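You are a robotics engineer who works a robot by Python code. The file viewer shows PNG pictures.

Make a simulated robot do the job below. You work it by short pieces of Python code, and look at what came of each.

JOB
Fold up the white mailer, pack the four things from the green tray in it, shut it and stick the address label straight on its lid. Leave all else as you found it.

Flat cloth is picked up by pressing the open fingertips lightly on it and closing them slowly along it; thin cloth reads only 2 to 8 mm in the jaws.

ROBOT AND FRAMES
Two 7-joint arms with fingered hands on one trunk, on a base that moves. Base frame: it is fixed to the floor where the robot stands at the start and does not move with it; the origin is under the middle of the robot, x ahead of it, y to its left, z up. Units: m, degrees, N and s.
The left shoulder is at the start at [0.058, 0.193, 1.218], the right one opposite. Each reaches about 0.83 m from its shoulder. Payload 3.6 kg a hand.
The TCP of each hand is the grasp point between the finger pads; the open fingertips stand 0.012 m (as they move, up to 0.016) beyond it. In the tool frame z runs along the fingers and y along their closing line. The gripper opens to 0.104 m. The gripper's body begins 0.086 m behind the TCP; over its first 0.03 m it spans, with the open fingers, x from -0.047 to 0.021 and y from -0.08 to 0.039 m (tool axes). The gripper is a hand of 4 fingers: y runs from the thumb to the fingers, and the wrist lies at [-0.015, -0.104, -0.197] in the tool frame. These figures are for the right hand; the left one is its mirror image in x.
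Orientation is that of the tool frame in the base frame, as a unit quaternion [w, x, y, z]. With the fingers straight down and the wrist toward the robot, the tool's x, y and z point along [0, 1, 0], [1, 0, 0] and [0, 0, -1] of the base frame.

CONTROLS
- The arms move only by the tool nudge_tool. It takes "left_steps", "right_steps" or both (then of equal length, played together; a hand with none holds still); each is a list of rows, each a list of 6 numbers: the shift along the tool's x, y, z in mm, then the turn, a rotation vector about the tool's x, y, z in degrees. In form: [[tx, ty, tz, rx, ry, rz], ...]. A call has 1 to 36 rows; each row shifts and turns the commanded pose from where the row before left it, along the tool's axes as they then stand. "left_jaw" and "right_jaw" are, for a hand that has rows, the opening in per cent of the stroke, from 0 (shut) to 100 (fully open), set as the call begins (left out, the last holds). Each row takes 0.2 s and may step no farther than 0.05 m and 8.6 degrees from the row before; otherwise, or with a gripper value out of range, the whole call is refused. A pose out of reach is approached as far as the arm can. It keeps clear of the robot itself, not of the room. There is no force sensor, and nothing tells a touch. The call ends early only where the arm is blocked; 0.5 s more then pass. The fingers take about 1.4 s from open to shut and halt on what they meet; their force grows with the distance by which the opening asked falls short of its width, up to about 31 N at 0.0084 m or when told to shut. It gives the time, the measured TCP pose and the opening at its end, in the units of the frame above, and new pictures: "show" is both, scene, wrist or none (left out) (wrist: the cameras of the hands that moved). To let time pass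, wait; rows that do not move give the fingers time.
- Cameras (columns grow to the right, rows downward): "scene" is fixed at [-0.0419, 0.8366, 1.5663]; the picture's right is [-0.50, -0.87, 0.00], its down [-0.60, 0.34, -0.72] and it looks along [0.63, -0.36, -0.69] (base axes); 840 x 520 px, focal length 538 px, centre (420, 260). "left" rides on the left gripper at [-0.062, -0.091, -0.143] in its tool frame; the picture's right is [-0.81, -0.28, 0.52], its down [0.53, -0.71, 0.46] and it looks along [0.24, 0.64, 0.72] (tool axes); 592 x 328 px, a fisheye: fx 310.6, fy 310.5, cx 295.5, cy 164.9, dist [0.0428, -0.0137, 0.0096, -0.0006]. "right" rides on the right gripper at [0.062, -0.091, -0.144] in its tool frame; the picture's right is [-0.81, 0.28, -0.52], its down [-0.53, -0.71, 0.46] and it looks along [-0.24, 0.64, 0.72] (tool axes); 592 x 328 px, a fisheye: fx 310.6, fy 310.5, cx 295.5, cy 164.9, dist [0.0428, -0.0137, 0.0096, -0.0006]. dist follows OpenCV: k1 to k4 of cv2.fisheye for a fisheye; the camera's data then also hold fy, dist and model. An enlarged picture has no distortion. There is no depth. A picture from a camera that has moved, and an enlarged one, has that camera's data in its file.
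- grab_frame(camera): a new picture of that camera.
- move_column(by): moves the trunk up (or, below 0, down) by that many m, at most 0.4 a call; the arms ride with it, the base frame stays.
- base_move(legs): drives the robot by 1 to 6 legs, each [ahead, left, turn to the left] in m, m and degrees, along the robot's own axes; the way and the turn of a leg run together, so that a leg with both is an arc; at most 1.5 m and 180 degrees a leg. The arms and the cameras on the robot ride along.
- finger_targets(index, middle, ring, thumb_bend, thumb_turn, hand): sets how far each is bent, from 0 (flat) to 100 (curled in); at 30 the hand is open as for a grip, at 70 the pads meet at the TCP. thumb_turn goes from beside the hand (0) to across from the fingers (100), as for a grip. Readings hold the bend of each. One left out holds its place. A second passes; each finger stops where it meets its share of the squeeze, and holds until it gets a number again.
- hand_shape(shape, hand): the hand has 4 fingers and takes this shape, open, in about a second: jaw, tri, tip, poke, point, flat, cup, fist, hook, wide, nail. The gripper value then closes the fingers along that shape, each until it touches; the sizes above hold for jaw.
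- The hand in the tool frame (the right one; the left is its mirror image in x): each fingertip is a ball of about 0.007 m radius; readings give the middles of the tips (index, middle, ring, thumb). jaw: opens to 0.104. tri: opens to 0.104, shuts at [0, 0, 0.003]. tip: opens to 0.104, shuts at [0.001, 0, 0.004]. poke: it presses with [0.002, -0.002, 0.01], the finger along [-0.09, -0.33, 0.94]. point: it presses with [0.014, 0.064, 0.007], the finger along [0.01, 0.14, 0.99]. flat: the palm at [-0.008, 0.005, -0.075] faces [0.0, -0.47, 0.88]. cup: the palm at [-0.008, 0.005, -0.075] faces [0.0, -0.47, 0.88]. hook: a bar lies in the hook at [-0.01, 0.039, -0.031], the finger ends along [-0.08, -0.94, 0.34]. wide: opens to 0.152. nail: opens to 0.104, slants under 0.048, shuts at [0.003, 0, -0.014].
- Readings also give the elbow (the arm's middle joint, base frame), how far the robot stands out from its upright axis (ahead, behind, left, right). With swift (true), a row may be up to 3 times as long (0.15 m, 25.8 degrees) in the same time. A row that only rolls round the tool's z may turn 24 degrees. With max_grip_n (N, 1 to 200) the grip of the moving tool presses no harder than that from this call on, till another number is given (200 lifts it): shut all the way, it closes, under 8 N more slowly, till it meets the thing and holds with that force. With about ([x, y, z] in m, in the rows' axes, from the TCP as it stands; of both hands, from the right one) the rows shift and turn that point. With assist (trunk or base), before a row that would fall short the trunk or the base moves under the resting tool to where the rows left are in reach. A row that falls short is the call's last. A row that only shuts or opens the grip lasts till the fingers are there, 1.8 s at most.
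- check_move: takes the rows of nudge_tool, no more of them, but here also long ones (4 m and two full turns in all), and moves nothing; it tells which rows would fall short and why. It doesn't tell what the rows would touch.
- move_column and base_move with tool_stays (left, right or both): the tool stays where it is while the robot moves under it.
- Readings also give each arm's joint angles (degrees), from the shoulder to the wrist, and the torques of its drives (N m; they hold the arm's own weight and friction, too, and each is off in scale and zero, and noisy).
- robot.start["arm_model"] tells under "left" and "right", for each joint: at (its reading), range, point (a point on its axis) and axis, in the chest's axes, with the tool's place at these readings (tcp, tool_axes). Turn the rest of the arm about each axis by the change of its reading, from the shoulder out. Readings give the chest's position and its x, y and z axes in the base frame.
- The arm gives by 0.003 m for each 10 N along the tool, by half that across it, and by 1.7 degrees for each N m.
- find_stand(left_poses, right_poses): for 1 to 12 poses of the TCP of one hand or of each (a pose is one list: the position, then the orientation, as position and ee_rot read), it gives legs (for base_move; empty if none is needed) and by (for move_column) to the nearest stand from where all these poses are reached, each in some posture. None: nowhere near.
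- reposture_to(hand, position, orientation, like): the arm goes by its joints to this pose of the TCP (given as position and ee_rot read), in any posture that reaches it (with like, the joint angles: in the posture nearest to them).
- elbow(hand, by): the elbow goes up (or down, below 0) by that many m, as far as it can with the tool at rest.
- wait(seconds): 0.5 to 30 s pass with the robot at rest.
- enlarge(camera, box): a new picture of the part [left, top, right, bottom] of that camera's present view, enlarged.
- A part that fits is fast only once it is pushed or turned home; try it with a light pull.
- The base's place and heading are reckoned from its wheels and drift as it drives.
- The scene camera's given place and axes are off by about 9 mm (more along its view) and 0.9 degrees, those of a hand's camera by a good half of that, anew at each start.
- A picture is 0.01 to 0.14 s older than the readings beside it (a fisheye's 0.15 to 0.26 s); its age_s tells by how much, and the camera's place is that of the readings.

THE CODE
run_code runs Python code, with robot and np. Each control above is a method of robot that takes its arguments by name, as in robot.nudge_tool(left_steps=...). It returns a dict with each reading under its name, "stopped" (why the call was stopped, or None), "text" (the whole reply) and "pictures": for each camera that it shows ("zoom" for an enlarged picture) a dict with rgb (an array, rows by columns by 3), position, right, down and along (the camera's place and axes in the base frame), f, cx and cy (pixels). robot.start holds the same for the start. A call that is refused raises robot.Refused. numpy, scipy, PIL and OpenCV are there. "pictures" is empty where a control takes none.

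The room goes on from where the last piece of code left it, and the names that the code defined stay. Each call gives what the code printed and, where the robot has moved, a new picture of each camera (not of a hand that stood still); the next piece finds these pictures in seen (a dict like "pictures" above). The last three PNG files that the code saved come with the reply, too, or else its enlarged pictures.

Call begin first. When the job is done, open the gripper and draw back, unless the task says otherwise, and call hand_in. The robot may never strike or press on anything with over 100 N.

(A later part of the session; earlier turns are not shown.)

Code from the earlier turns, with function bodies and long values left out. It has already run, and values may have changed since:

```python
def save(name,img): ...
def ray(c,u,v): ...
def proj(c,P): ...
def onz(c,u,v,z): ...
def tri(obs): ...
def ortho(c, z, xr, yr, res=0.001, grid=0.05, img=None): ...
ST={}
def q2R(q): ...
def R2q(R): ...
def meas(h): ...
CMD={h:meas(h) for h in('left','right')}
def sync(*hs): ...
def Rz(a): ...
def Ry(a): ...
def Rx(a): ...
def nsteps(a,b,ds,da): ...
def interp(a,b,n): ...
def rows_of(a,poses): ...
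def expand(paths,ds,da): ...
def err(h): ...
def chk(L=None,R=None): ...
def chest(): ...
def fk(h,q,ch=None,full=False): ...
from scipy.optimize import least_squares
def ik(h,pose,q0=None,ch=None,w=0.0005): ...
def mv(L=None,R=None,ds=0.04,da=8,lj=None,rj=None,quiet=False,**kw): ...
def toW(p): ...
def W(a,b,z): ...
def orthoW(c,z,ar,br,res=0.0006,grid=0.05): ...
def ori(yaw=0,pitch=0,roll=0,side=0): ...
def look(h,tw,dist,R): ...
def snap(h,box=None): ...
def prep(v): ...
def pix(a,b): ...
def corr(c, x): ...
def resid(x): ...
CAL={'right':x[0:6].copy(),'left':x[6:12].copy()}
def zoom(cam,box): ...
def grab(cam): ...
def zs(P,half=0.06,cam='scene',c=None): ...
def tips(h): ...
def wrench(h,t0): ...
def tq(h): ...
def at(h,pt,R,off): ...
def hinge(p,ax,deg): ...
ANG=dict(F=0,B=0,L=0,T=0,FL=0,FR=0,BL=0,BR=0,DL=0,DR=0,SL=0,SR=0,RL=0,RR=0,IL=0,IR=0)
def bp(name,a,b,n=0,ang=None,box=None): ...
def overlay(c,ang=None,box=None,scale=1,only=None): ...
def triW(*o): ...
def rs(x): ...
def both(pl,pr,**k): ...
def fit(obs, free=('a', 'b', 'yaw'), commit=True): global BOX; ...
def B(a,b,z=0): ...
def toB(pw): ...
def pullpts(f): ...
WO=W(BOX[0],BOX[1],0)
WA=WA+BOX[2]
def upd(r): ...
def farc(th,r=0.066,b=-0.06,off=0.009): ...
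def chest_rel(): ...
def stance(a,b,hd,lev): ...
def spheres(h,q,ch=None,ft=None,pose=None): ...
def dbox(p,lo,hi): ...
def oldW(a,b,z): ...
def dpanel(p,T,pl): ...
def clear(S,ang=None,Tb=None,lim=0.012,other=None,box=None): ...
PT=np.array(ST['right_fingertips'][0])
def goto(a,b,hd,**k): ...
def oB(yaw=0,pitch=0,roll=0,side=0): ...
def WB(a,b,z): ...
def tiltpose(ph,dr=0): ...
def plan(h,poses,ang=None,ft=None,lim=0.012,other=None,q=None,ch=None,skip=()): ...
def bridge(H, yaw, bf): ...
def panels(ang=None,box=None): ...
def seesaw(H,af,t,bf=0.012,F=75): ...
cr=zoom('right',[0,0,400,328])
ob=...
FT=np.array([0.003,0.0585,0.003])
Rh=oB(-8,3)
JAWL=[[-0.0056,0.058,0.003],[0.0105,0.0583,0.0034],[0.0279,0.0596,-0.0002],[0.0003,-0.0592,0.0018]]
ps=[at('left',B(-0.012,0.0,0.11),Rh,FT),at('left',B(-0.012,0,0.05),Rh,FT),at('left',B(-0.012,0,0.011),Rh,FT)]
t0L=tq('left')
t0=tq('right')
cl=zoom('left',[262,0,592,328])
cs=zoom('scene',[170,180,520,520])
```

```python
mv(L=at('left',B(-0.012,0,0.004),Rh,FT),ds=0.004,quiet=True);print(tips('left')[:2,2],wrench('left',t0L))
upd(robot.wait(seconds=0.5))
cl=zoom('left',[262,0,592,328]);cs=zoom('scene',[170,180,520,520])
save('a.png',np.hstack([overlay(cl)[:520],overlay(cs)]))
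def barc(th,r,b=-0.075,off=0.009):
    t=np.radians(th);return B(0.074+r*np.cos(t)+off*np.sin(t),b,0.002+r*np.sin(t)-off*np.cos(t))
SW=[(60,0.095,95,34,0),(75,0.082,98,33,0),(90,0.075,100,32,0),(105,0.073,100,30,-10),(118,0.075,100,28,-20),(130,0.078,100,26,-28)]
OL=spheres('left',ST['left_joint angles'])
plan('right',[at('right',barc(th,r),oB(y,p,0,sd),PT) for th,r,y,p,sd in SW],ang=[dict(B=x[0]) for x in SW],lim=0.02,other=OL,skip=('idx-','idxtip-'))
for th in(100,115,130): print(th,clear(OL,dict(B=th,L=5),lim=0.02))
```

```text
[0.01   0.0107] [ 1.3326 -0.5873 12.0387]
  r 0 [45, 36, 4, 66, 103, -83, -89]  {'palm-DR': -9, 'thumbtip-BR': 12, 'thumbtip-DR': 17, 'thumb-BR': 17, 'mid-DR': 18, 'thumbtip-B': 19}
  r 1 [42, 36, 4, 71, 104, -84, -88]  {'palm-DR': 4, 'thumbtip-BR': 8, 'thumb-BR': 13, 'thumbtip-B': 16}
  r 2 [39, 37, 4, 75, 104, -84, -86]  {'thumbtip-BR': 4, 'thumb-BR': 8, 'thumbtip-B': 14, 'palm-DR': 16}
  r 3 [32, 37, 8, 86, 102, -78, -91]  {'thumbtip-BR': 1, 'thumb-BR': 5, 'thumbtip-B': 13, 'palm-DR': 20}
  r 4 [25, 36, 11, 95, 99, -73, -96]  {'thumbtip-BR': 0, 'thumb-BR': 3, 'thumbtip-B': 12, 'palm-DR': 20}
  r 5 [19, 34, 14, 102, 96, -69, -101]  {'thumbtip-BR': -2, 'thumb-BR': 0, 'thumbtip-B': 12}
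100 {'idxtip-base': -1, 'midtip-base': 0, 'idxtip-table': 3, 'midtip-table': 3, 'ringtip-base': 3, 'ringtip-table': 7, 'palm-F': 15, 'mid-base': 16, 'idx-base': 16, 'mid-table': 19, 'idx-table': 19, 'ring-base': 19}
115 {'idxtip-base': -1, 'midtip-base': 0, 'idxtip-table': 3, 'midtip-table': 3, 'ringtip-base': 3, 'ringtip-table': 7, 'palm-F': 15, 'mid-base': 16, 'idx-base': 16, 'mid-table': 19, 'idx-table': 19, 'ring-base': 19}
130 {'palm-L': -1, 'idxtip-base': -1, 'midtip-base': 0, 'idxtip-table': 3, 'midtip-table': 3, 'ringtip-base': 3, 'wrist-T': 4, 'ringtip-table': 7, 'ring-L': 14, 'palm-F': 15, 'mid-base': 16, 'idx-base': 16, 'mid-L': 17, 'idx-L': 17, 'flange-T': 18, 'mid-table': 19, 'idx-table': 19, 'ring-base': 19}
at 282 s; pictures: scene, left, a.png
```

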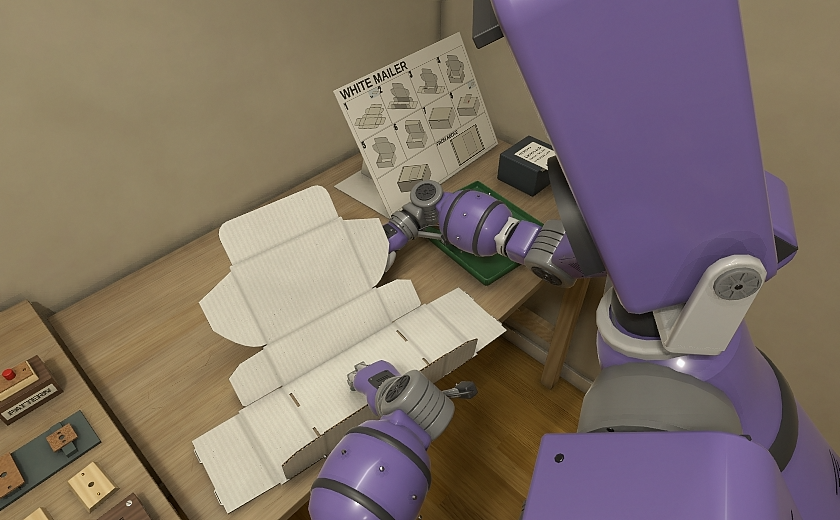

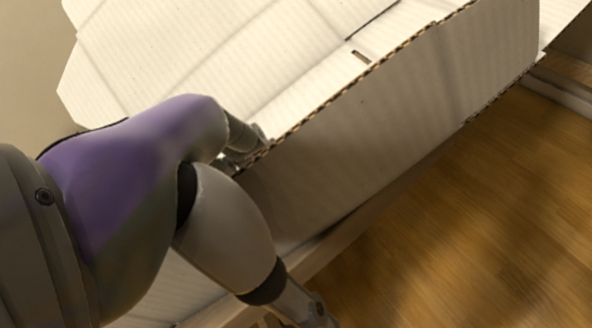

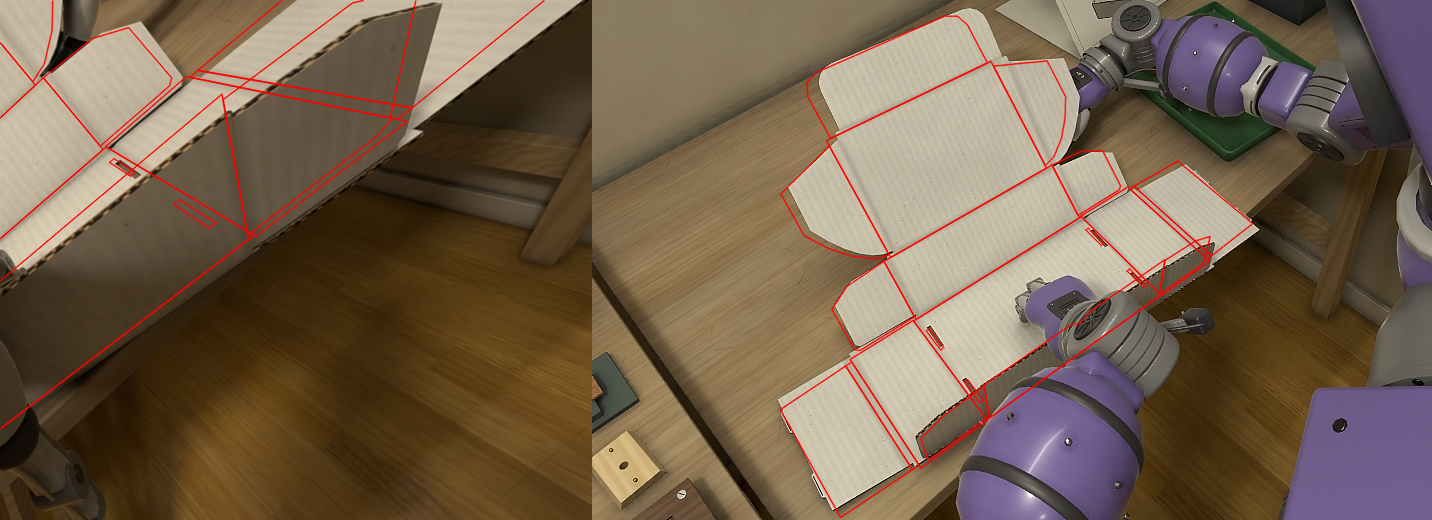

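```python
fit([(cs,'base',39,109.5,343,335),(cs,'base',39,-109.5,505,237),(cs,'IL',68,270.5,187,400),(cs,'IL',-68,270.5,245,511),(cs,'IR',68,-270.5,594,164),(cs,'IR',-68,-270.5,666,228),(cs,'DL',263,171,194,187),(cs,'BL',131,182.5,243,305),(cs,'L',292.5,-105,409,57),(cl,'base',39,-109.5,126,168),(cl,'FR',-131,-182.5,440,3),(cl,'BR',131,-182.5,138,23)],free=('a','b','yaw','F','B','L'))
SW=[(60,0.095,98,34,0),(75,0.082,102,33,0),(90,0.073,105,32,0),(102,0.072,106,30,-10)]
for th,r_,y,p,sd in SW:
    mv(R=at('right',barc(th,r_),oB(y,p,0,sd),PT),ds=0.008,da=4,quiet=True);print(th,toB(tips('right')[0]),wrench('left',t0L),tips('left')[:2,2])
ANG['B']=100
upd(robot.wait(seconds=0.5))
cl=zoom('left',[262,0,592,328]);cs=zoom('scene',[170,150,520,500])
save('a.png',np.hstack([overlay(cl)[:520],overlay(cs)]))
```

```text
fit {'a': 29.7, 'b': 0.0, 'yaw': -9.5, 'F': 83.5, 'B': 46.9, 'L': 2.3} res [2.1 1.7 1.6 4.9 2.3 2.6 0.4 3.3 1.6 0.6 5.3 0.8]
60 [ 0.1274 -0.0748  0.0786] [ 0.7753  0.0546 11.9355] [0.0098 0.0112]
75 [ 0.1027 -0.0759  0.0788] [ 2.3398 -1.1464 11.1036] [0.0098 0.0113]
90 [ 0.0847 -0.0743  0.075 ] [ 2.8205 -1.0824 11.2849] [0.0104 0.0103]
102 [ 0.069  -0.0742  0.0759] [ 3.6213 -1.3322 11.0468] [0.0098 0.0103]
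at 287 s; pictures: scene, right, a.png
```

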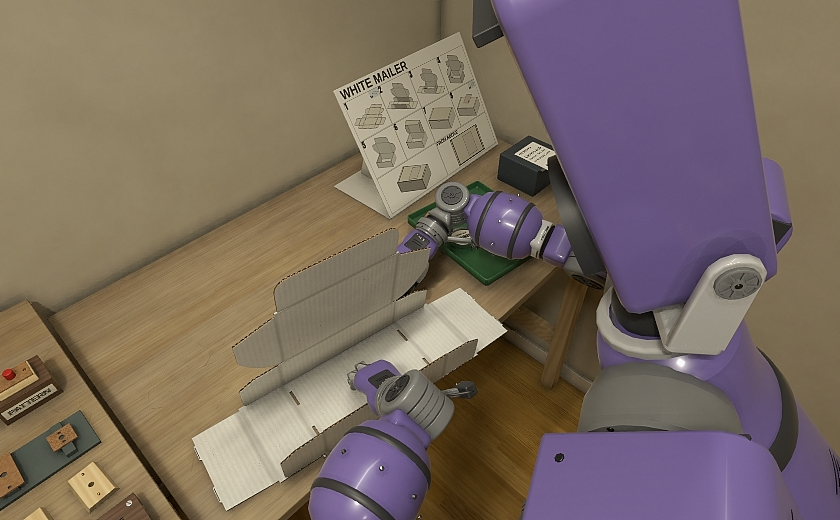

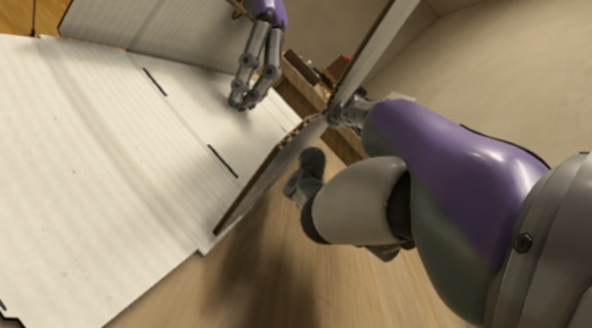

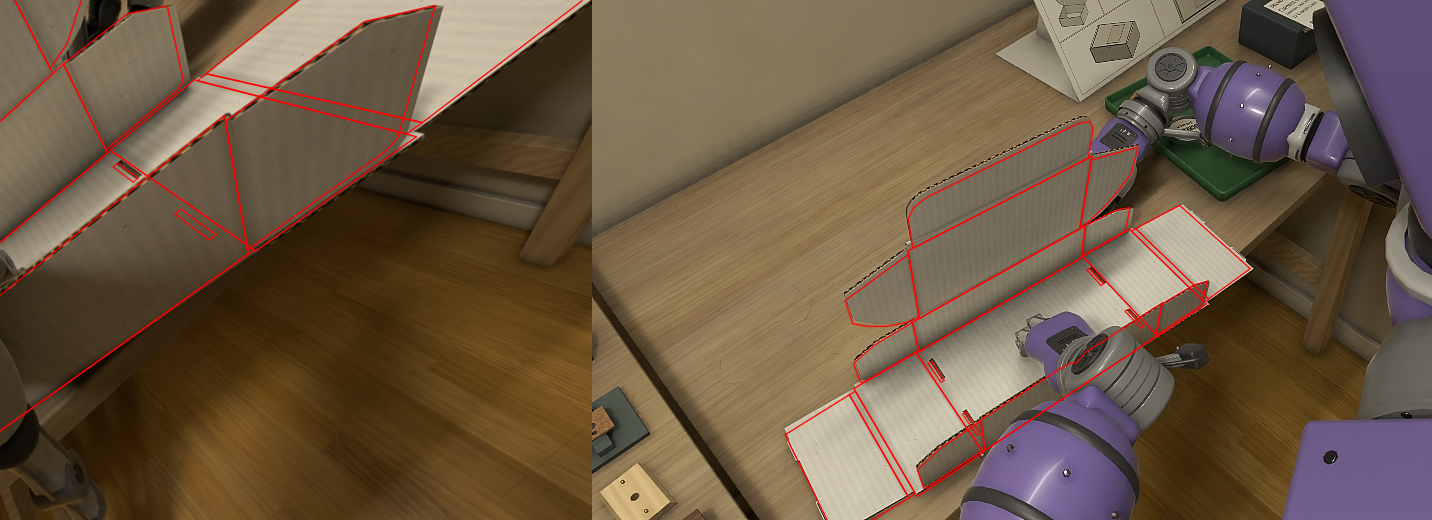

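```python
SW2=[(112,0.072,106,29,-16),(122,0.073,106,28,-23),(133,0.075,106,26,-28)]
for th,r_,y,p,sd in SW2:
    mv(R=at('right',barc(th,r_),oB(y,p,0,sd),PT),ds=0.008,da=4,quiet=True);print(th,toB(tips('right')[0]),wrench('left',t0L),tips('left')[:2,2])
upd(robot.wait(seconds=2))
cl1=zoom('left',[262,0,592,328]);cs1=zoom('scene',[170,150,520,500])
mv(R=[at('right',barc(th,r_),oB(y,p,0,sd),PT) for th,r_,y,p,sd in (SW+SW2)[::-1][1:-1]],ds=0.01,da=4,quiet=True)
upd(robot.wait(seconds=1))
cl=zoom('left',[262,0,592,328]);cs=zoom('scene',[170,150,520,500])
save('a.png',np.vstack([np.hstack([overlay(cl1,dict(B=130))[:520],overlay(cs1,dict(B=130))]),np.hstack([overlay(cl,dict(B=90))[:520],overlay(cs,dict(B=90))])]))
```

```text
112 [ 0.0562 -0.0752  0.073 ] [ 3.2467 -1.0672 12.1398] [0.0102 0.0104]
122 [ 0.0447 -0.0756  0.069 ] [ 4.2907 -1.4748 10.7059] [0.0099 0.0101]
133 [ 0.0321 -0.0761  0.0633] [ 3.1154 -1.1887 11.8042] [0.0104 0.0107]
at 295 s; pictures: scene, right, a.png
```

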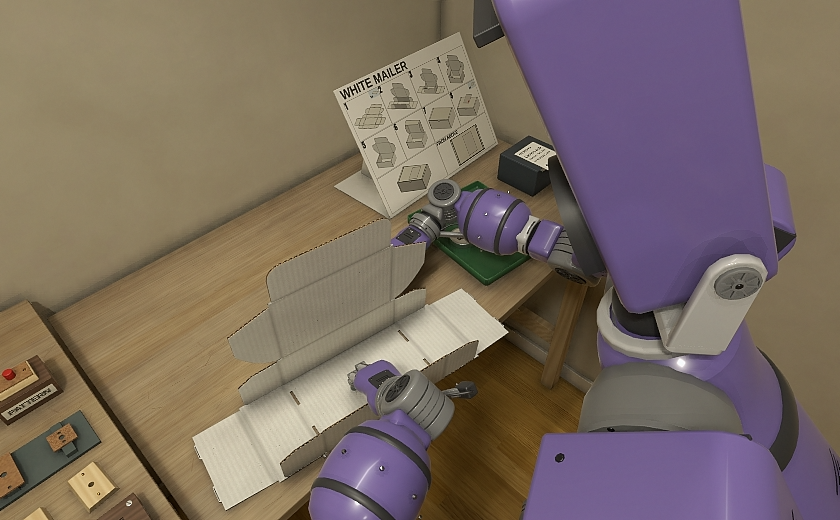

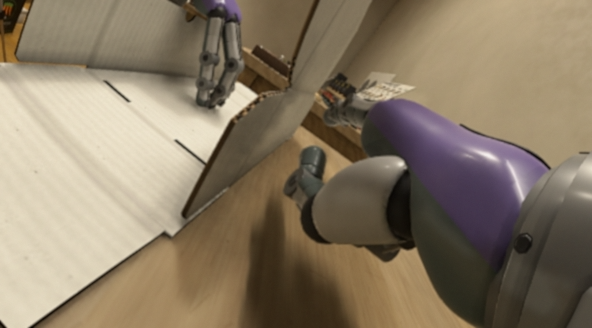

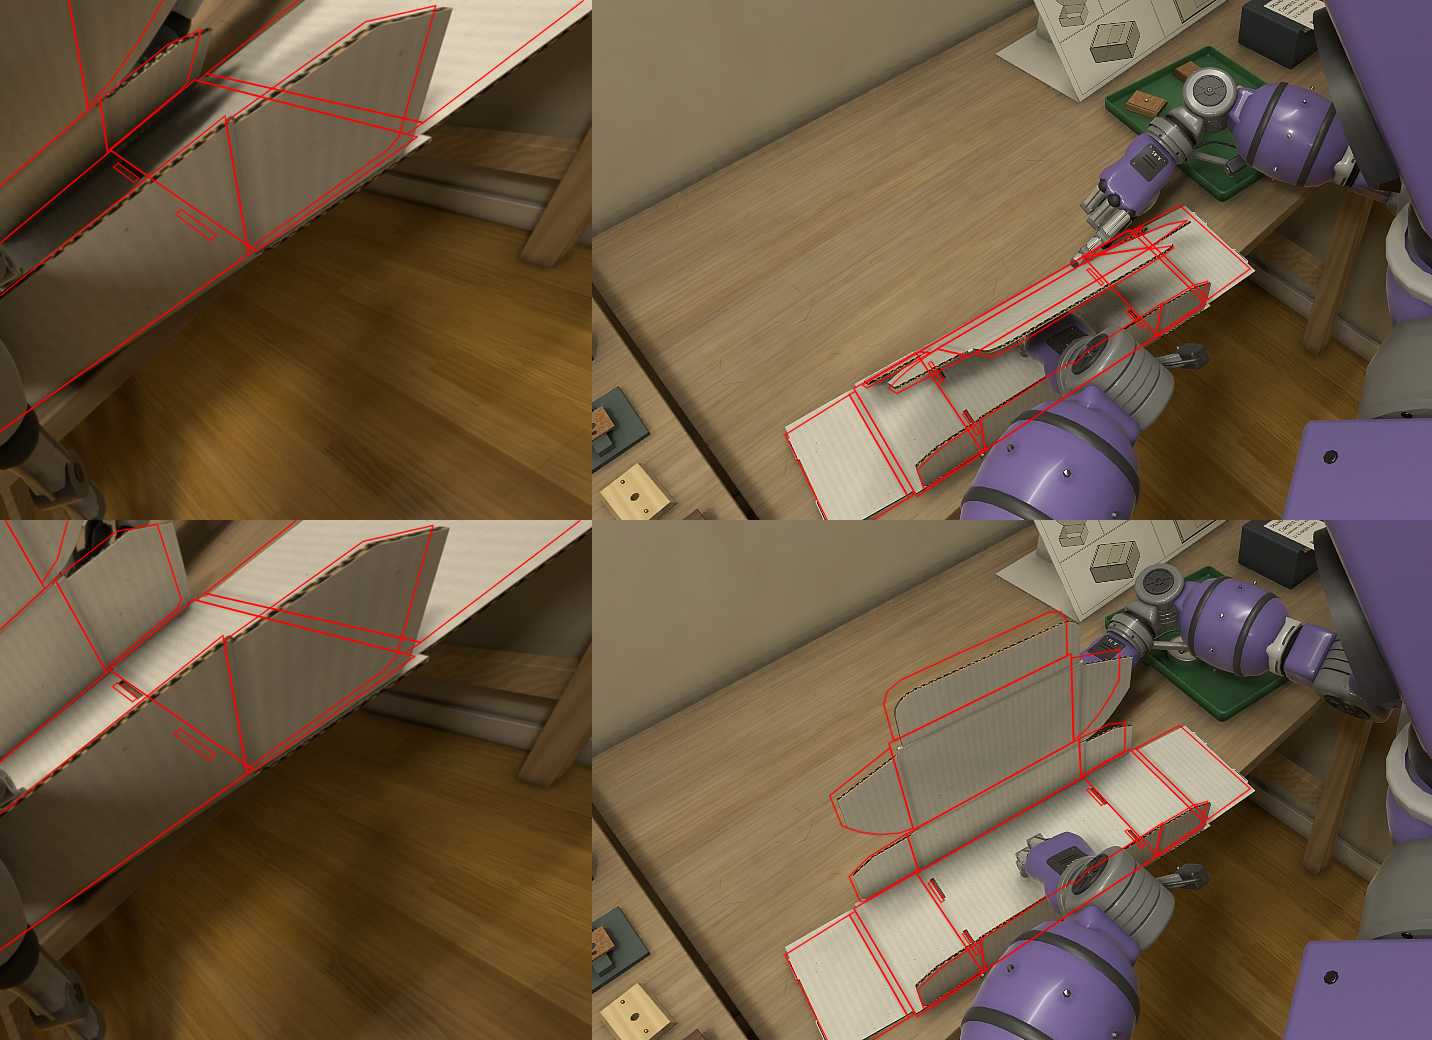

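```python
cr=zoom('right',[0,0,400,328])
fit([(cs,'base',39,109.5,346,367),(cs,'base',39,-109.5,506,272),(cs,'IL',68,270.5,193,427),(cs,'IR',68,-270.5,597,206),(cs,'IR',-68,-270.5,664,269),(cs,'DL',263,171,245,279),(cs,'BL',131,182.5,259,357),(cs,'L',292.5,-105,483,133),(cs,'DR',263,-171,540,137),(cl,'base',39,-109.5,128,171),(cl,'FR',-131,-182.5,449,8),(cl,'BR',131,-182.5,157,4)],free=('a','b','yaw','F','B','L','DR'))
def earc(th,fb,lr,r=0.052,z=0.05,off=0.0085):
    # fb=+1 back,-1 front; lr=+1 left,-1 right
    t=np.radians(th);w=ANG['B' if fb>0 else 'F'];a0=fb*(0.074+z*np.cos(np.radians(w)))
    return B(a0+fb*(-r*np.sin(t)+off*np.cos(t)),lr*(0.113+r*np.cos(t)+off*np.sin(t)),z)
E=[(-8,100),(0,100),(30,95),(60,90),(90,85),(110,80),(125,78)]
plan('right',[at('right',earc(th,1,-1),oB(y,24),PT) for th,y in E],ang=[dict(BR=max(0,x[0])) for x in E],lim=0.02,other=OL,skip=('idxtip-BR',))
```

```text
fit {'a': 29.7, 'b': -1.2, 'yaw': -10.3, 'F': 81.5, 'B': 90.2, 'L': 4.8, 'DR': 9.8} res [2.8 4.6 3.2 7.  4.2 5.  4.1 4.3 1.9 1.2 2.1 5.8]
  r 0 [28, 46, 10, 76, 106, -85, -90]  {'thumb-tray': 8, 'idx-BR': 9}
  r 1 [26, 46, 12, 78, 106, -84, -90]  {'idx-BR': 2, 'thumb-tray': 8}
  r 2 [14, 44, 18, 90, 106, -77, -85]  {'idx-BR': 7, 'thumb-tray': 13, 'thumb-IR': 19}
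  r 3 [5, 40, 21, 101, 103, -69, -79]  {'idx-BR': 10, 'thumb-IR': 19}
  r 4 [2, 37, 21, 109, 97, -62, -72]  {'idx-BR': 11, 'thumb-IR': 19, 'thumb-RR': 19}
  r 5 [0, 34, 19, 114, 91, -56, -65]  {'idx-BR': 11, 'thumb-IR': 19, 'thumb-SR': 19}
  r 6 [1, 33, 17, 115, 87, -54, -62]  {'idx-BR': 9, 'thumb-IR': 19, 'thumb-RR': 19, 'thumb-SR': 19}
at 295 s; pictures: 389_zoom.png
```

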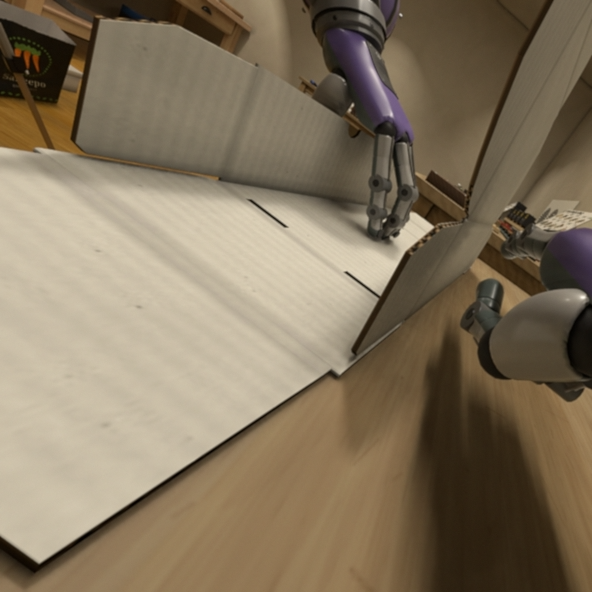

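```python
mv(R=[at('right',earc(-12,1,-1,r=0.05,z=0.066),oB(102,26),PT),at('right',earc(-6,1,-1,r=0.05,z=0.054),oB(100,24),PT)],ds=0.012,quiet=True)
mv(R=[at('right',earc(th,1,-1,r=0.05,z=z),oB(y,24),PT) for th,y,z in[(5,100,.054),(15,98,.052),(30,95,.05),(45,92,.048),(60,90,.047)]],ds=0.007,da=4)
cr1=zoom('right',[0,0,400,328])
mv(R=[at('right',earc(th,1,-1,r=0.05,z=0.046),oB(y,24),PT) for th,y in[(75,88),(90,85),(102,82),(114,80),(125,78)]],ds=0.007,da=4)
upd(robot.wait(seconds=1))
cr2=zoom('right',[0,0,400,328])
mv(R=[at('right',earc(th,1,-1,r=0.05,z=0.05),oB(y,24),PT) for th,y in[(100,80),(80,80),(55,80)]],ds=0.01,da=4)
upd(robot.wait(seconds=1))
cr=zoom('right',[0,0,400,328]);cs=zoom('scene',[330,230,500,380])
save('a.png',np.hstack([overlay(cr2,dict(BR=125)),overlay(cr,dict(BR=87))]));save('b.png',overlay(cs,dict(BR=87)))
```

```text
right W [ 0.0333 -0.2306 -0.0032] err [-0.5 -4.2  3.3] [ 0.7  0.6 -0.9] w 0.045 J [5.6, 38.7, 22.5, 100.5, 102.9, -70.3, -78.7]
right W [ 0.0218 -0.172  -0.0048] err [ 0.1 -2.   2.7] [ 0.4  0.1 -0.4] w 0.0441 J [0.9, 31.4, 18.9, 114.9, 87.7, -55.5, -62.9]
right W [ 0.0207 -0.2292 -0.0027] err [-3.3 -1.4  0.8] [-0.1 -0.1 -0.2] w 0.0446 J [-2.0, 34.4, 26.6, 108.9, 97.9, -62.1, -72.3]
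at 309 s; pictures: scene, right, a.png, b.png
```

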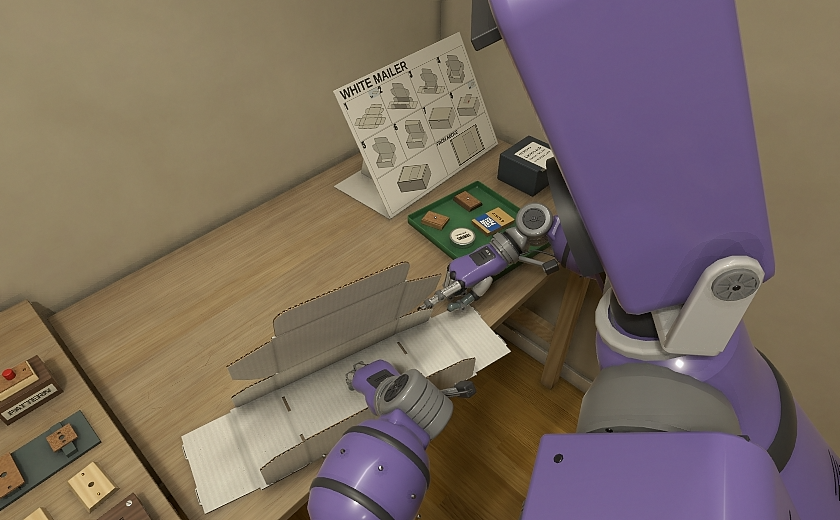

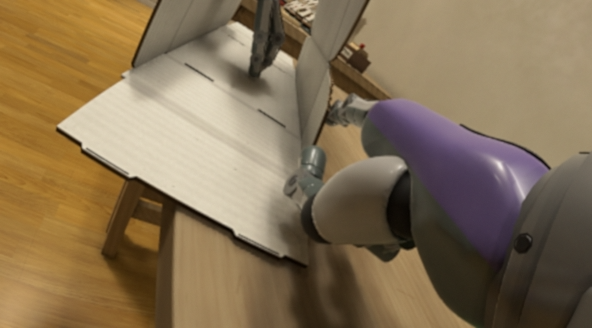

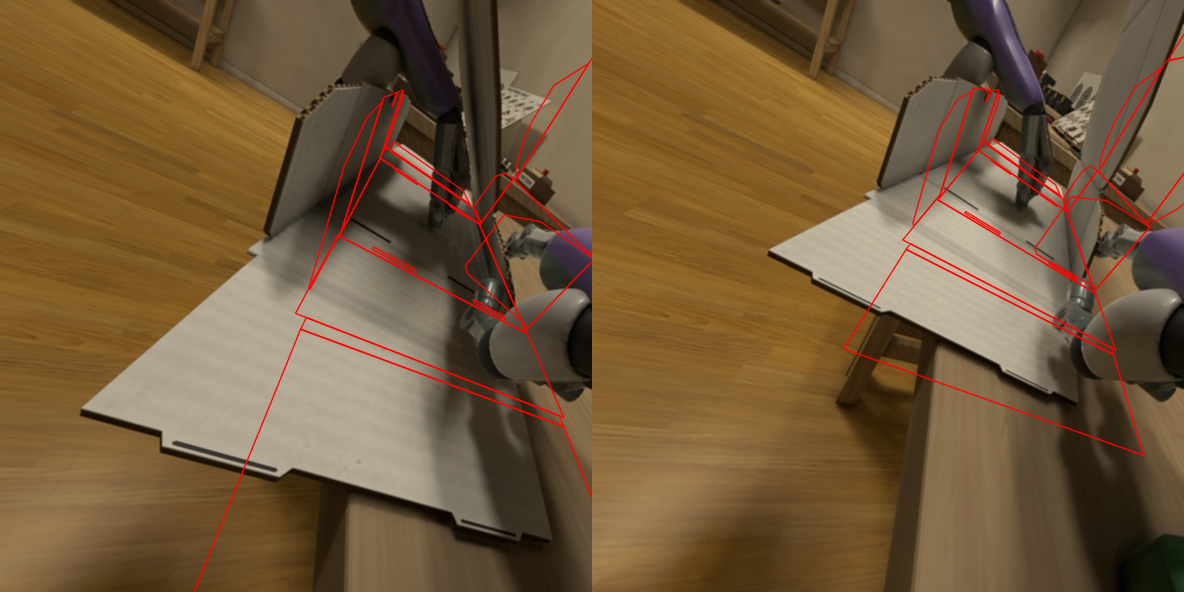

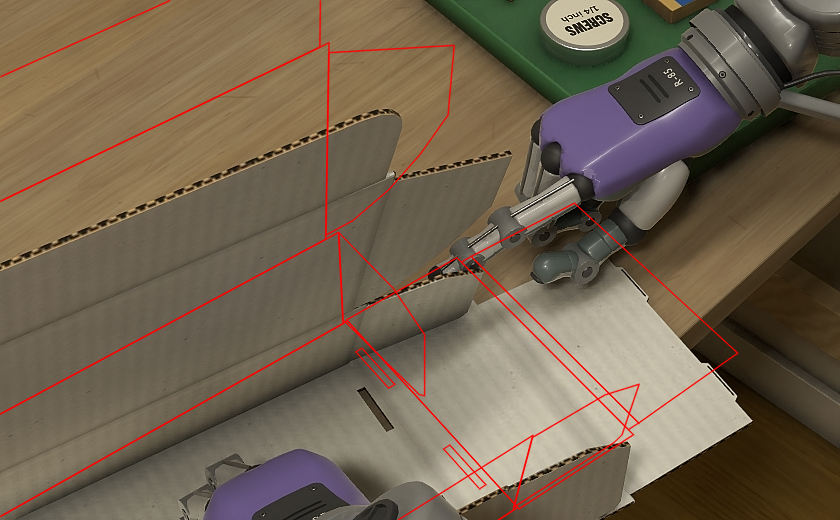

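```python
p,Rr=CMD['right']
mv(R=[(p+Rz(WA)@[0.03,-0.005,0.004],Rr),(p+Rz(WA)@[0.055,-0.02,0.015],Rr)],ds=0.01)
upd(robot.wait(seconds=1));print(wrench('left',t0L),tips('left'))
cr=zoom('right',[0,0,400,328]);cs=zoom('scene',[170,190,520,520]);cl=zoom('left',[262,0,592,328])
BOX=[0.025,0.015,-17]
save('a.png',np.hstack([overlay(cl),overlay(cr)]));save('b.png',overlay(cs))
```

```text
right W [ 0.0771 -0.2512  0.0116] err [-1.3 -2.8  0.1] [ 0.   0.  -0.2] w 0.0446 J [7.6, 40.3, 24.9, 99.0, 100.8, -65.7, -72.2]
[ 7.4017  0.7974 11.3483] [[ 0.0192 -0.0098  0.0102]
 [ 0.0251  0.0068  0.0099]
 [ 0.0306  0.024   0.0144]
 [-0.0916  0.027   0.0015]]
at 313 s; pictures: scene, right, left, a.png, b.png
```

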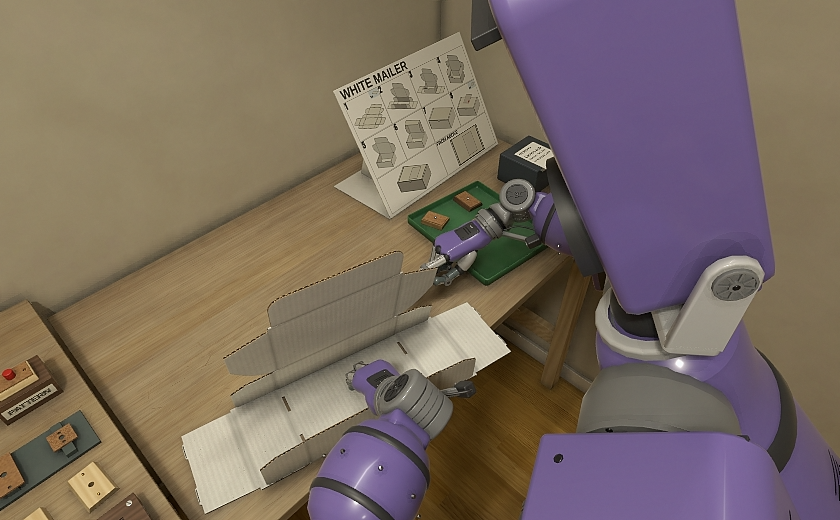

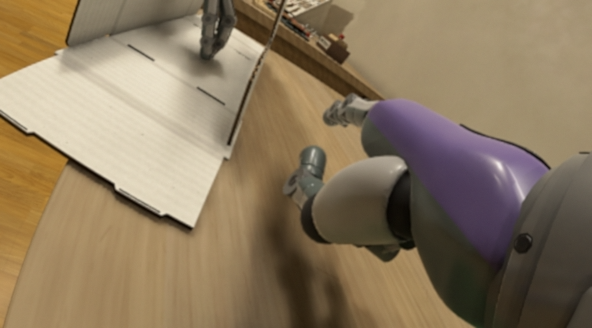

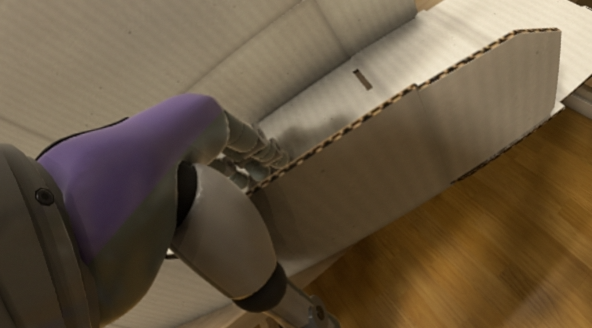

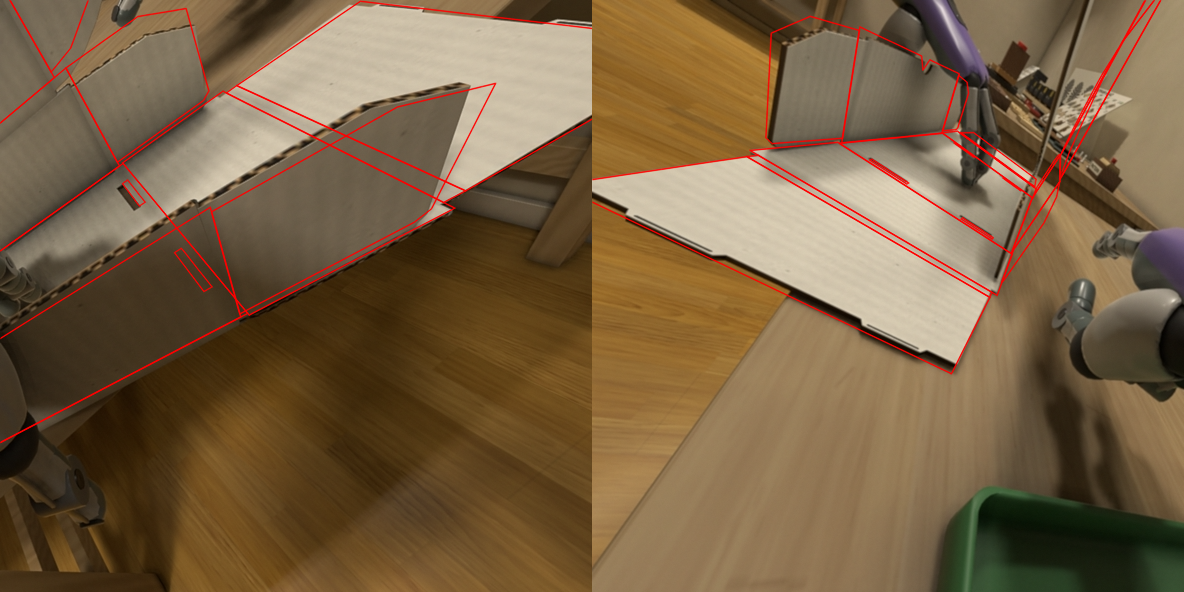

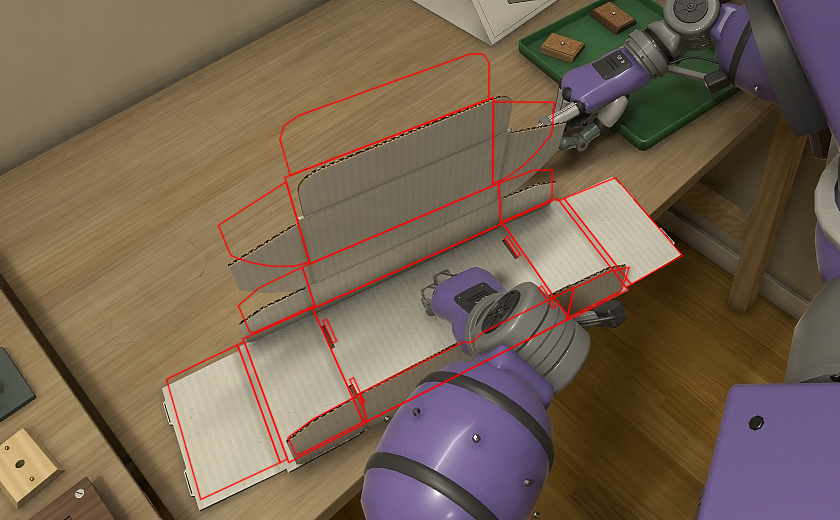

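```python
ob=[(cs,'base',39,109.5,327,335),(cs,'base',39,-109.5,511,248),(cs,'IL',68,270.5,162,388),(cs,'IL',-68,270.5,199,509),(cs,'IR',68,-270.5,616,177),(cs,'IR',-68,-270.5,682,255),(cs,'DL',263,171,228,265),(cs,'BL',131,182.5,239,323),(cs,'L',292.5,105,298,217),(cs,'DR',263,-171,557,121),(cl,'base',39,-109.5,129,197),(cl,'FR',-131,-182.5,469,86),(cl,'BR',131,-182.5,193,27),(cr,'IR',68,-270.5,362,368),(cr,'FR',-131,-182.5,186,45),(cr,'base',-39,-109.5,296,170),(cr,'base',39,-109.5,384,227)]
# let the scene camera shift (odometry drift) be fitted too
def fit2(obs,free,commit=True):
    global BOX
    idx={'a':0,'b':1,'yaw':2}
    def unpack(x):
        box=list(BOX);ang={}
        for k,v in zip(free,x):
            if k in idx: box[idx[k]]=v/1000 if k!='yaw' else v
            else: ang[k]=v
        return ang,box
    def rs(x):
        ang,box=unpack(x[3:]);P=panels(ang,box);o=[]
        for c,n,a,b,u,v in obs:
            if c['position'][2]>1.5: c=shiftcam(c,x[:3])
            o+=list(proj(c,W(*(P[n][0]@[a/1000,b/1000,0,1])[:3]))[0]-(u,v))
        return np.r_[o,x[:2]/5,x[2]/1.0]
    x0=[0,0,0]+[(BOX[idx[k]]*(1000 if k!='yaw' else 1)) if k in idx else ANG[k] for k in free]
    so=least_squares(rs,np.array(x0,float)+1e-3);ang,box=unpack(so.x[3:])
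    print('fit',so.x[:3],dict(zip(free,np.round(so.x[3:],1).tolist())),'res',np.round(np.hypot(*rs(so.x)[:-3].reshape(-1,2).T),1))
    if commit: BOX=box;ANG.update(ang);SCN.append(so.x[:3].copy())
def shiftcam(c,x):
    d=dict(c);Rr=Rz(x[2]);d['position']=WO+Rr@(np.array(c['position'])-WO)+[x[0]/1000,x[1]/1000,0]
    for k in('right','down','along'): d[k]=Rr@np.array(c[k])
    return d
SCN=[]
def fixc(z,cam):
    z=corr(z,CAL[cam])
    if cam=='scene':
        for x in SCN: z=shiftcam(z,x)
    return z
def zoom(cam,box): return fixc(robot.enlarge(camera=cam,box=[int(b) for b in box])['pictures']['zoom'],cam)
def grab(cam): return fixc(robot.grab_frame(camera=cam)['pictures'][cam],cam)
fit2(ob,('a','b','yaw','F','B','L','DR','BR'))
OL=spheres('left',ST['left_joint angles'])
def lidpt(Bd,Ld,b=-80,r=318,n=9): return bp('T',r,b,n,ang=dict(B=Bd,L=Ld,T=0))
LPs=[(108,12),(104,5),(92,0),(82,-6),(72,-12)]
ps=[at('right',B(-0.03,-0.22,0.2),oB(70,24),PT)]+[at('right',lidpt(*x),oB(68,24),PT) for x in LPs]
plan('right',ps,ang=[None,None]+[dict(B=x[0],L=x[1]) for x in LPs[1:]],other=OL,lim=0.025)
```

```text
fit [0.8577 0.0593 0.1033] {'a': 22.9, 'b': 19.7, 'yaw': -16.1, 'F': 85.2, 'B': 103.9, 'L': 0.3, 'DR': -4.9, 'BR': 3.6} res [1.3 1.8 1.3 0.7 4.2 2.4 0.9 0.4 1.1 5.7 1.5 0.7 3.5 2.4 8.3 1.2 1.7]
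  r 0 [-23, 13, 63, 142, 105, -72, -54] IKERR 0.026 {}
  r 1 [-23, 56, 28, 142, 77, -27, -18] IKERR 0.091 {'ring-DR': -10, 'mid-DR': 1, 'idx-L': 2, 'idx-DR': 2, 'idxtip-L': 6, 'idxtip-DR': 11, 'idx-T': 12}
  r 2 [-10, 53, 30, 142, 77, -43, -11] IKERR 0.073 {'thumbtip-DR': -6, 'thumb-DR': -5, 'mid-DR': 14, 'midtip-DR': 22, 'idxtip-L': 24, 'thumbtip-L': 25}
  r 3 [0, 56, 31, 142, 72, -50, -2] IKERR 0.027 {'idx-T': -3, 'idxtip-T': 3, 'idxtip-L': 13, 'thumbtip-DR': 19, 'thumb-DR': 24, 'thumbtip-L': 25}
  r 4 [4, 59, 28, 136, 71, -49, -1]  {'idxtip-T': 0, 'idx-T': 6, 'idxtip-L': 17}
  r 5 [11, 65, 19, 123, 79, -42, -11]  {'idxtip-T': 0, 'idx-T': 9, 'idxtip-L': 17, 'thumbtip-DR': 22}
at 313 s; pictures: none, as the robot has not moved
```

```python
JAWR=[[0.0063,0.0586,0.0032],[-0.0119,0.0588,0.0038],[-0.0278,0.0596,0.0],[0.0006,-0.0594,0.0024]]
FR_=np.array([-0.003,0.0585,0.0035])
setR=[at('right',lidpt(108,12),oB(68,24),PT),at('right',lidpt(72,-12),oB(68,24),PT),at('right',earc(0,1,-1),oB(100,24),PT),at('right',earc(125,1,-1),oB(78,24),PT),at('right',earc(0,-1,-1),oB(60,24),PT),at('right',earc(125,-1,-1),oB(80,24),PT),
 at('right',B(-0.05,-0.262,-0.012),oB(90,45),FR_),at('right',B(-0.03,-0.13,0.14),oB(90,25),FR_),(WB(-0.01,-0.112,0.025),oB(90,0))]
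setL=[at('left',B(0.062,-0.03,0.01),oB(0,-15),FT),at('left',B(-0.012,0.05,0.01),oB(0,3),FT)]
for st in[(-0.48,0.0,3,-0.05),(-0.50,0.0,0,-0.05),(-0.48,0.02,-3,0)]:
    print(st);ch=stance(*st)
    for h,S_ in(('right',setR),('left',setL)):
        q=np.array([45,35,-15,90,70,-75,-40.]) if h=='right' else np.array([65,25,-65,110,20,-80,55.]);o=[]
        for ps in S_:
            q,e=ik(h,ps,q,ch);o.append((int(q[3]),int(q[5]),round(e,3)))
        print(h,o)
```

```text
(-0.48, 0.0, 3, -0.05)
right [(141, -66, 0.0), (91, -68, 0.0), (56, -89, 0.0), (102, -56, 0.0), (130, -36, 0.0), (110, -50, 0.0), (70, -85, 0.0), (118, -55, 0.0), (107, -67, 0.0)]
left [(92, -88, 0.0), (121, -72, 0.0)]
(-0.5, 0.0, 0, -0.05)
right [(136, -68, 0.0), (83, -69, 0.0), (43, -91, 0.0), (96, -59, 0.0), (127, -40, 0.0), (104, -54, 0.0), (65, -86, 0.0), (112, -62, 0.0), (100, -70, 0.0)]
left [(90, -86, 0.0), (120, -71, 0.0)]
(-0.48, 0.02, -3, 0)
right [(130, -62, 0.0), (77, -66, 0.0), (4, -91, 0.01), (4, -78, 0.099), (4, -86, 0.19), (4, -82, 0.121), (4, -105, 0.014), (4, -100, 0.152), (4, -75, 0.12)]
left [(87, -80, 0.0), (115, -65, 0.0)]
at 313 s; pictures: none, as the robot has not moved
```

```python
p,Rr=CMD['left'];mv(L=(p+[0,0,0.016],Rr),ds=0.006)
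p,Rr=CMD['right'];mv(R=(p+Rz(WA)@[-0.02,-0.03,0.10],oB(85,24)),ds=0.02)
before={h:meas(h) for h in CMD}
goto(-0.50,0.0,0,tool_stays='both')
for h in CMD: print(h,(meas(h)[0]-before[h][0])*1000,ST[h+'_joint angles'])
upd(robot.wait(seconds=0.6))
cr=zoom('right',[0,0,400,328]);cs=zoom('scene',[170,190,520,520]);cl=zoom('left',[262,0,592,328])
save('a.png',np.hstack([overlay(cl),overlay(cr)]))
```

```text
left W [-0.0366  0.0111  0.0162] err [ 2.6 -1.3 -3.7] [0.3 0.1 0.2] w 0.0945 J [84.4, 27.2, -92.7, 122.9, 19.0, -72.0, 64.4]
right W [ 0.0567 -0.2804  0.1115] err [-1.9 -2.2 -0. ] [-0.1  0.   0. ] w 0.0446 J [-1.8, 45.2, 41.7, 111.0, 106.7, -70.9, -60.6]
base None [-0.5022 -0.0033 -0.7804] 0.009107982534949599
left [-0.5 -2.8  0.2] [83.9, 33.0, -86.6, 117.3, 19.0, -75.7, 73.4]
right [-1.  -3.8 -0.7] [63.5, 43.6, -12.5, 69.6, 101.7, -82.4, -72.0]
at 327 s; pictures: scene, right, left, a.png
```

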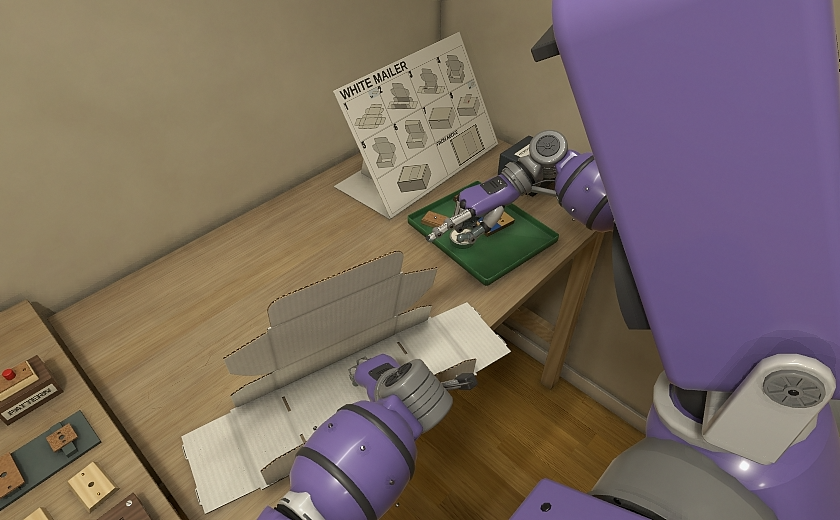

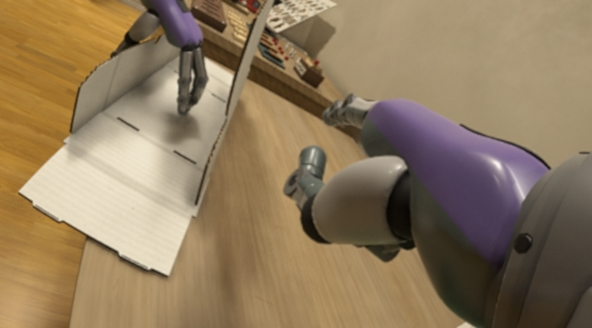

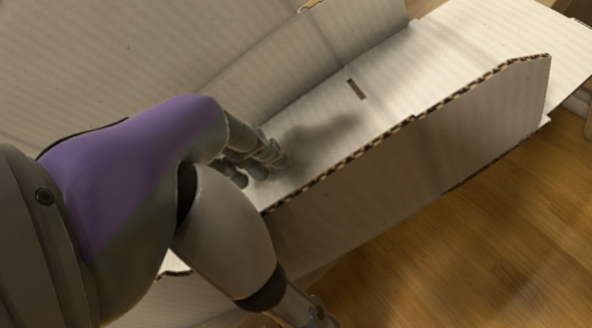

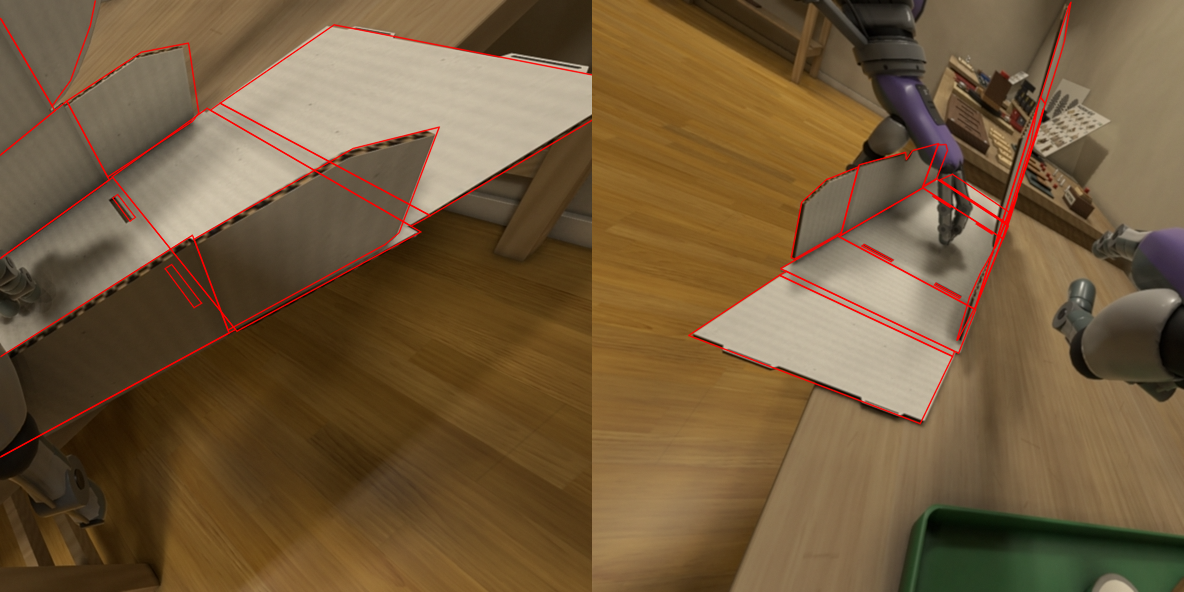

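```python
def press(h,pt,Rr,off,Fmin=10,z0=0.017,step=0.003,zmin=-0.004):
    pt=np.array(pt,float);pt[2]=z0
    mv(**{h[0].upper():at(h,pt,Rr,off)},ds=0.012,quiet=True);t_=tq(h);z=z0
    while z>zmin:
        z-=step;pt[2]=z
        mv(**{h[0].upper():at(h,pt,Rr,off)},ds=0.012,quiet=True);F=wrench(h,t_)
        if F[2]>Fmin: break
    print('press',h,'z',round(z,4),'F',F,'tips z',tips(h)[:,2]);return t_
t0L=press('left',B(-0.005,0.0),oB(-3,3),FT)
OL=spheres('left',ST['left_joint angles'])
LPs=[(112,6),(102,3),(92,0),(82,-6),(72,-12)]
ps=[at('right',B(0.0,-0.23,0.2),oB(78,24),PT),at('right',B(-0.03,-0.2,0.235),oB(68,24),PT)]+[at('right',lidpt(*x),oB(68,24),PT) for x in LPs]
plan('right',ps,ang=[None,None,None]+[dict(B=x[0],L=x[1]) for x in LPs[1:]],other=OL,lim=0.025)
```

```text
press left z 0.002 F [-0.683   2.0417 12.5017] tips z [0.0113 0.0104 0.0152 0.0036]
  r 0 [24, 58, 12, 109, 109, -67, -55]  {}
  r 1 [9, 59, 24, 130, 98, -55, -32]  {}
  r 2 [39, 58, -18, 136, 67, -48, -3]  {}
  r 3 [50, 56, -21, 127, 74, -52, -9]  {'idx-T': -2, 'idxtip-T': 1, 'idxtip-L': 17}
  r 4 [59, 52, -24, 115, 79, -55, -16]  {'idxtip-T': 0, 'idx-T': 2, 'idxtip-L': 17}
  r 5 [67, 46, -27, 100, 83, -58, -26]  {'idxtip-T': 0, 'idx-T': 6, 'idxtip-L': 17}
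  r 6 [74, 39, -29, 83, 86, -59, -38]  {'idxtip-T': 0, 'idx-T': 9, 'idxtip-L': 17, 'thumbtip-DR': 22}
at 334 s; pictures: scene, left
```

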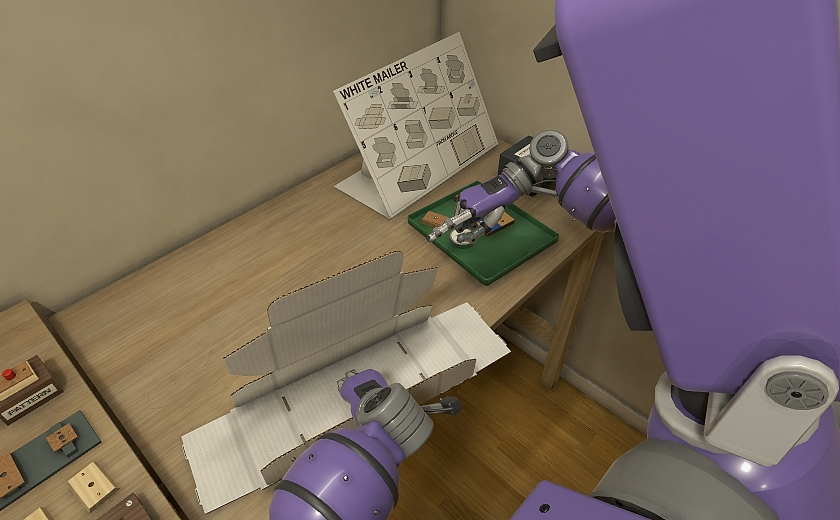

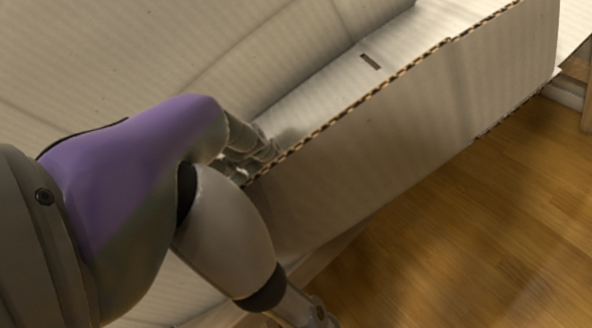

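```python
p,Rr=CMD['right']
mv(R=[at('right',B(0.08,-0.24,0.19),oB(85,24),PT)]+ps[:3],ds=0.025)
mv(R=ps[3:],ds=0.012)
upd(robot.wait(seconds=0.7))
cs1=zoom('scene',[170,130,520,520])
mv(R=[ps[5],ps[4],ps[3]],ds=0.015)
upd(robot.wait(seconds=1))
cs=zoom('scene',[170,130,520,520]);cr=zoom('right',[0,0,400,328])
save('a.png',np.vstack([overlay(cs1,dict(B=72,L=-12,DR=0)),overlay(cs,dict(B=84,L=-6,DR=0))]));save('b.png',overlay(cr,dict(B=84,L=-6,DR=0)))
```

```text
right W [-0.0797 -0.113   0.16  ] err [-2.  -1.8 -3. ] [-0.  -0.3  0.1] w 0.0446 J [35.1, 50.4, -10.7, 136.1, 66.9, -55.2, -8.0]
right W [ 0.1285 -0.174   0.1704] err [-0.8 -2.5 -0.2] [ 0.  -0.2  0.1] w 0.0443 J [71.5, 35.9, -22.0, 82.9, 82.3, -63.7, -39.2]
right W [-0.0341 -0.1264  0.1827] err [-1.9 -2.  -0.1] [-0.  -0.3  0.1] w 0.0443 J [46.5, 49.6, -13.8, 127.2, 73.0, -58.1, -11.2]
at 351 s; pictures: scene, right, a.png, b.png
```

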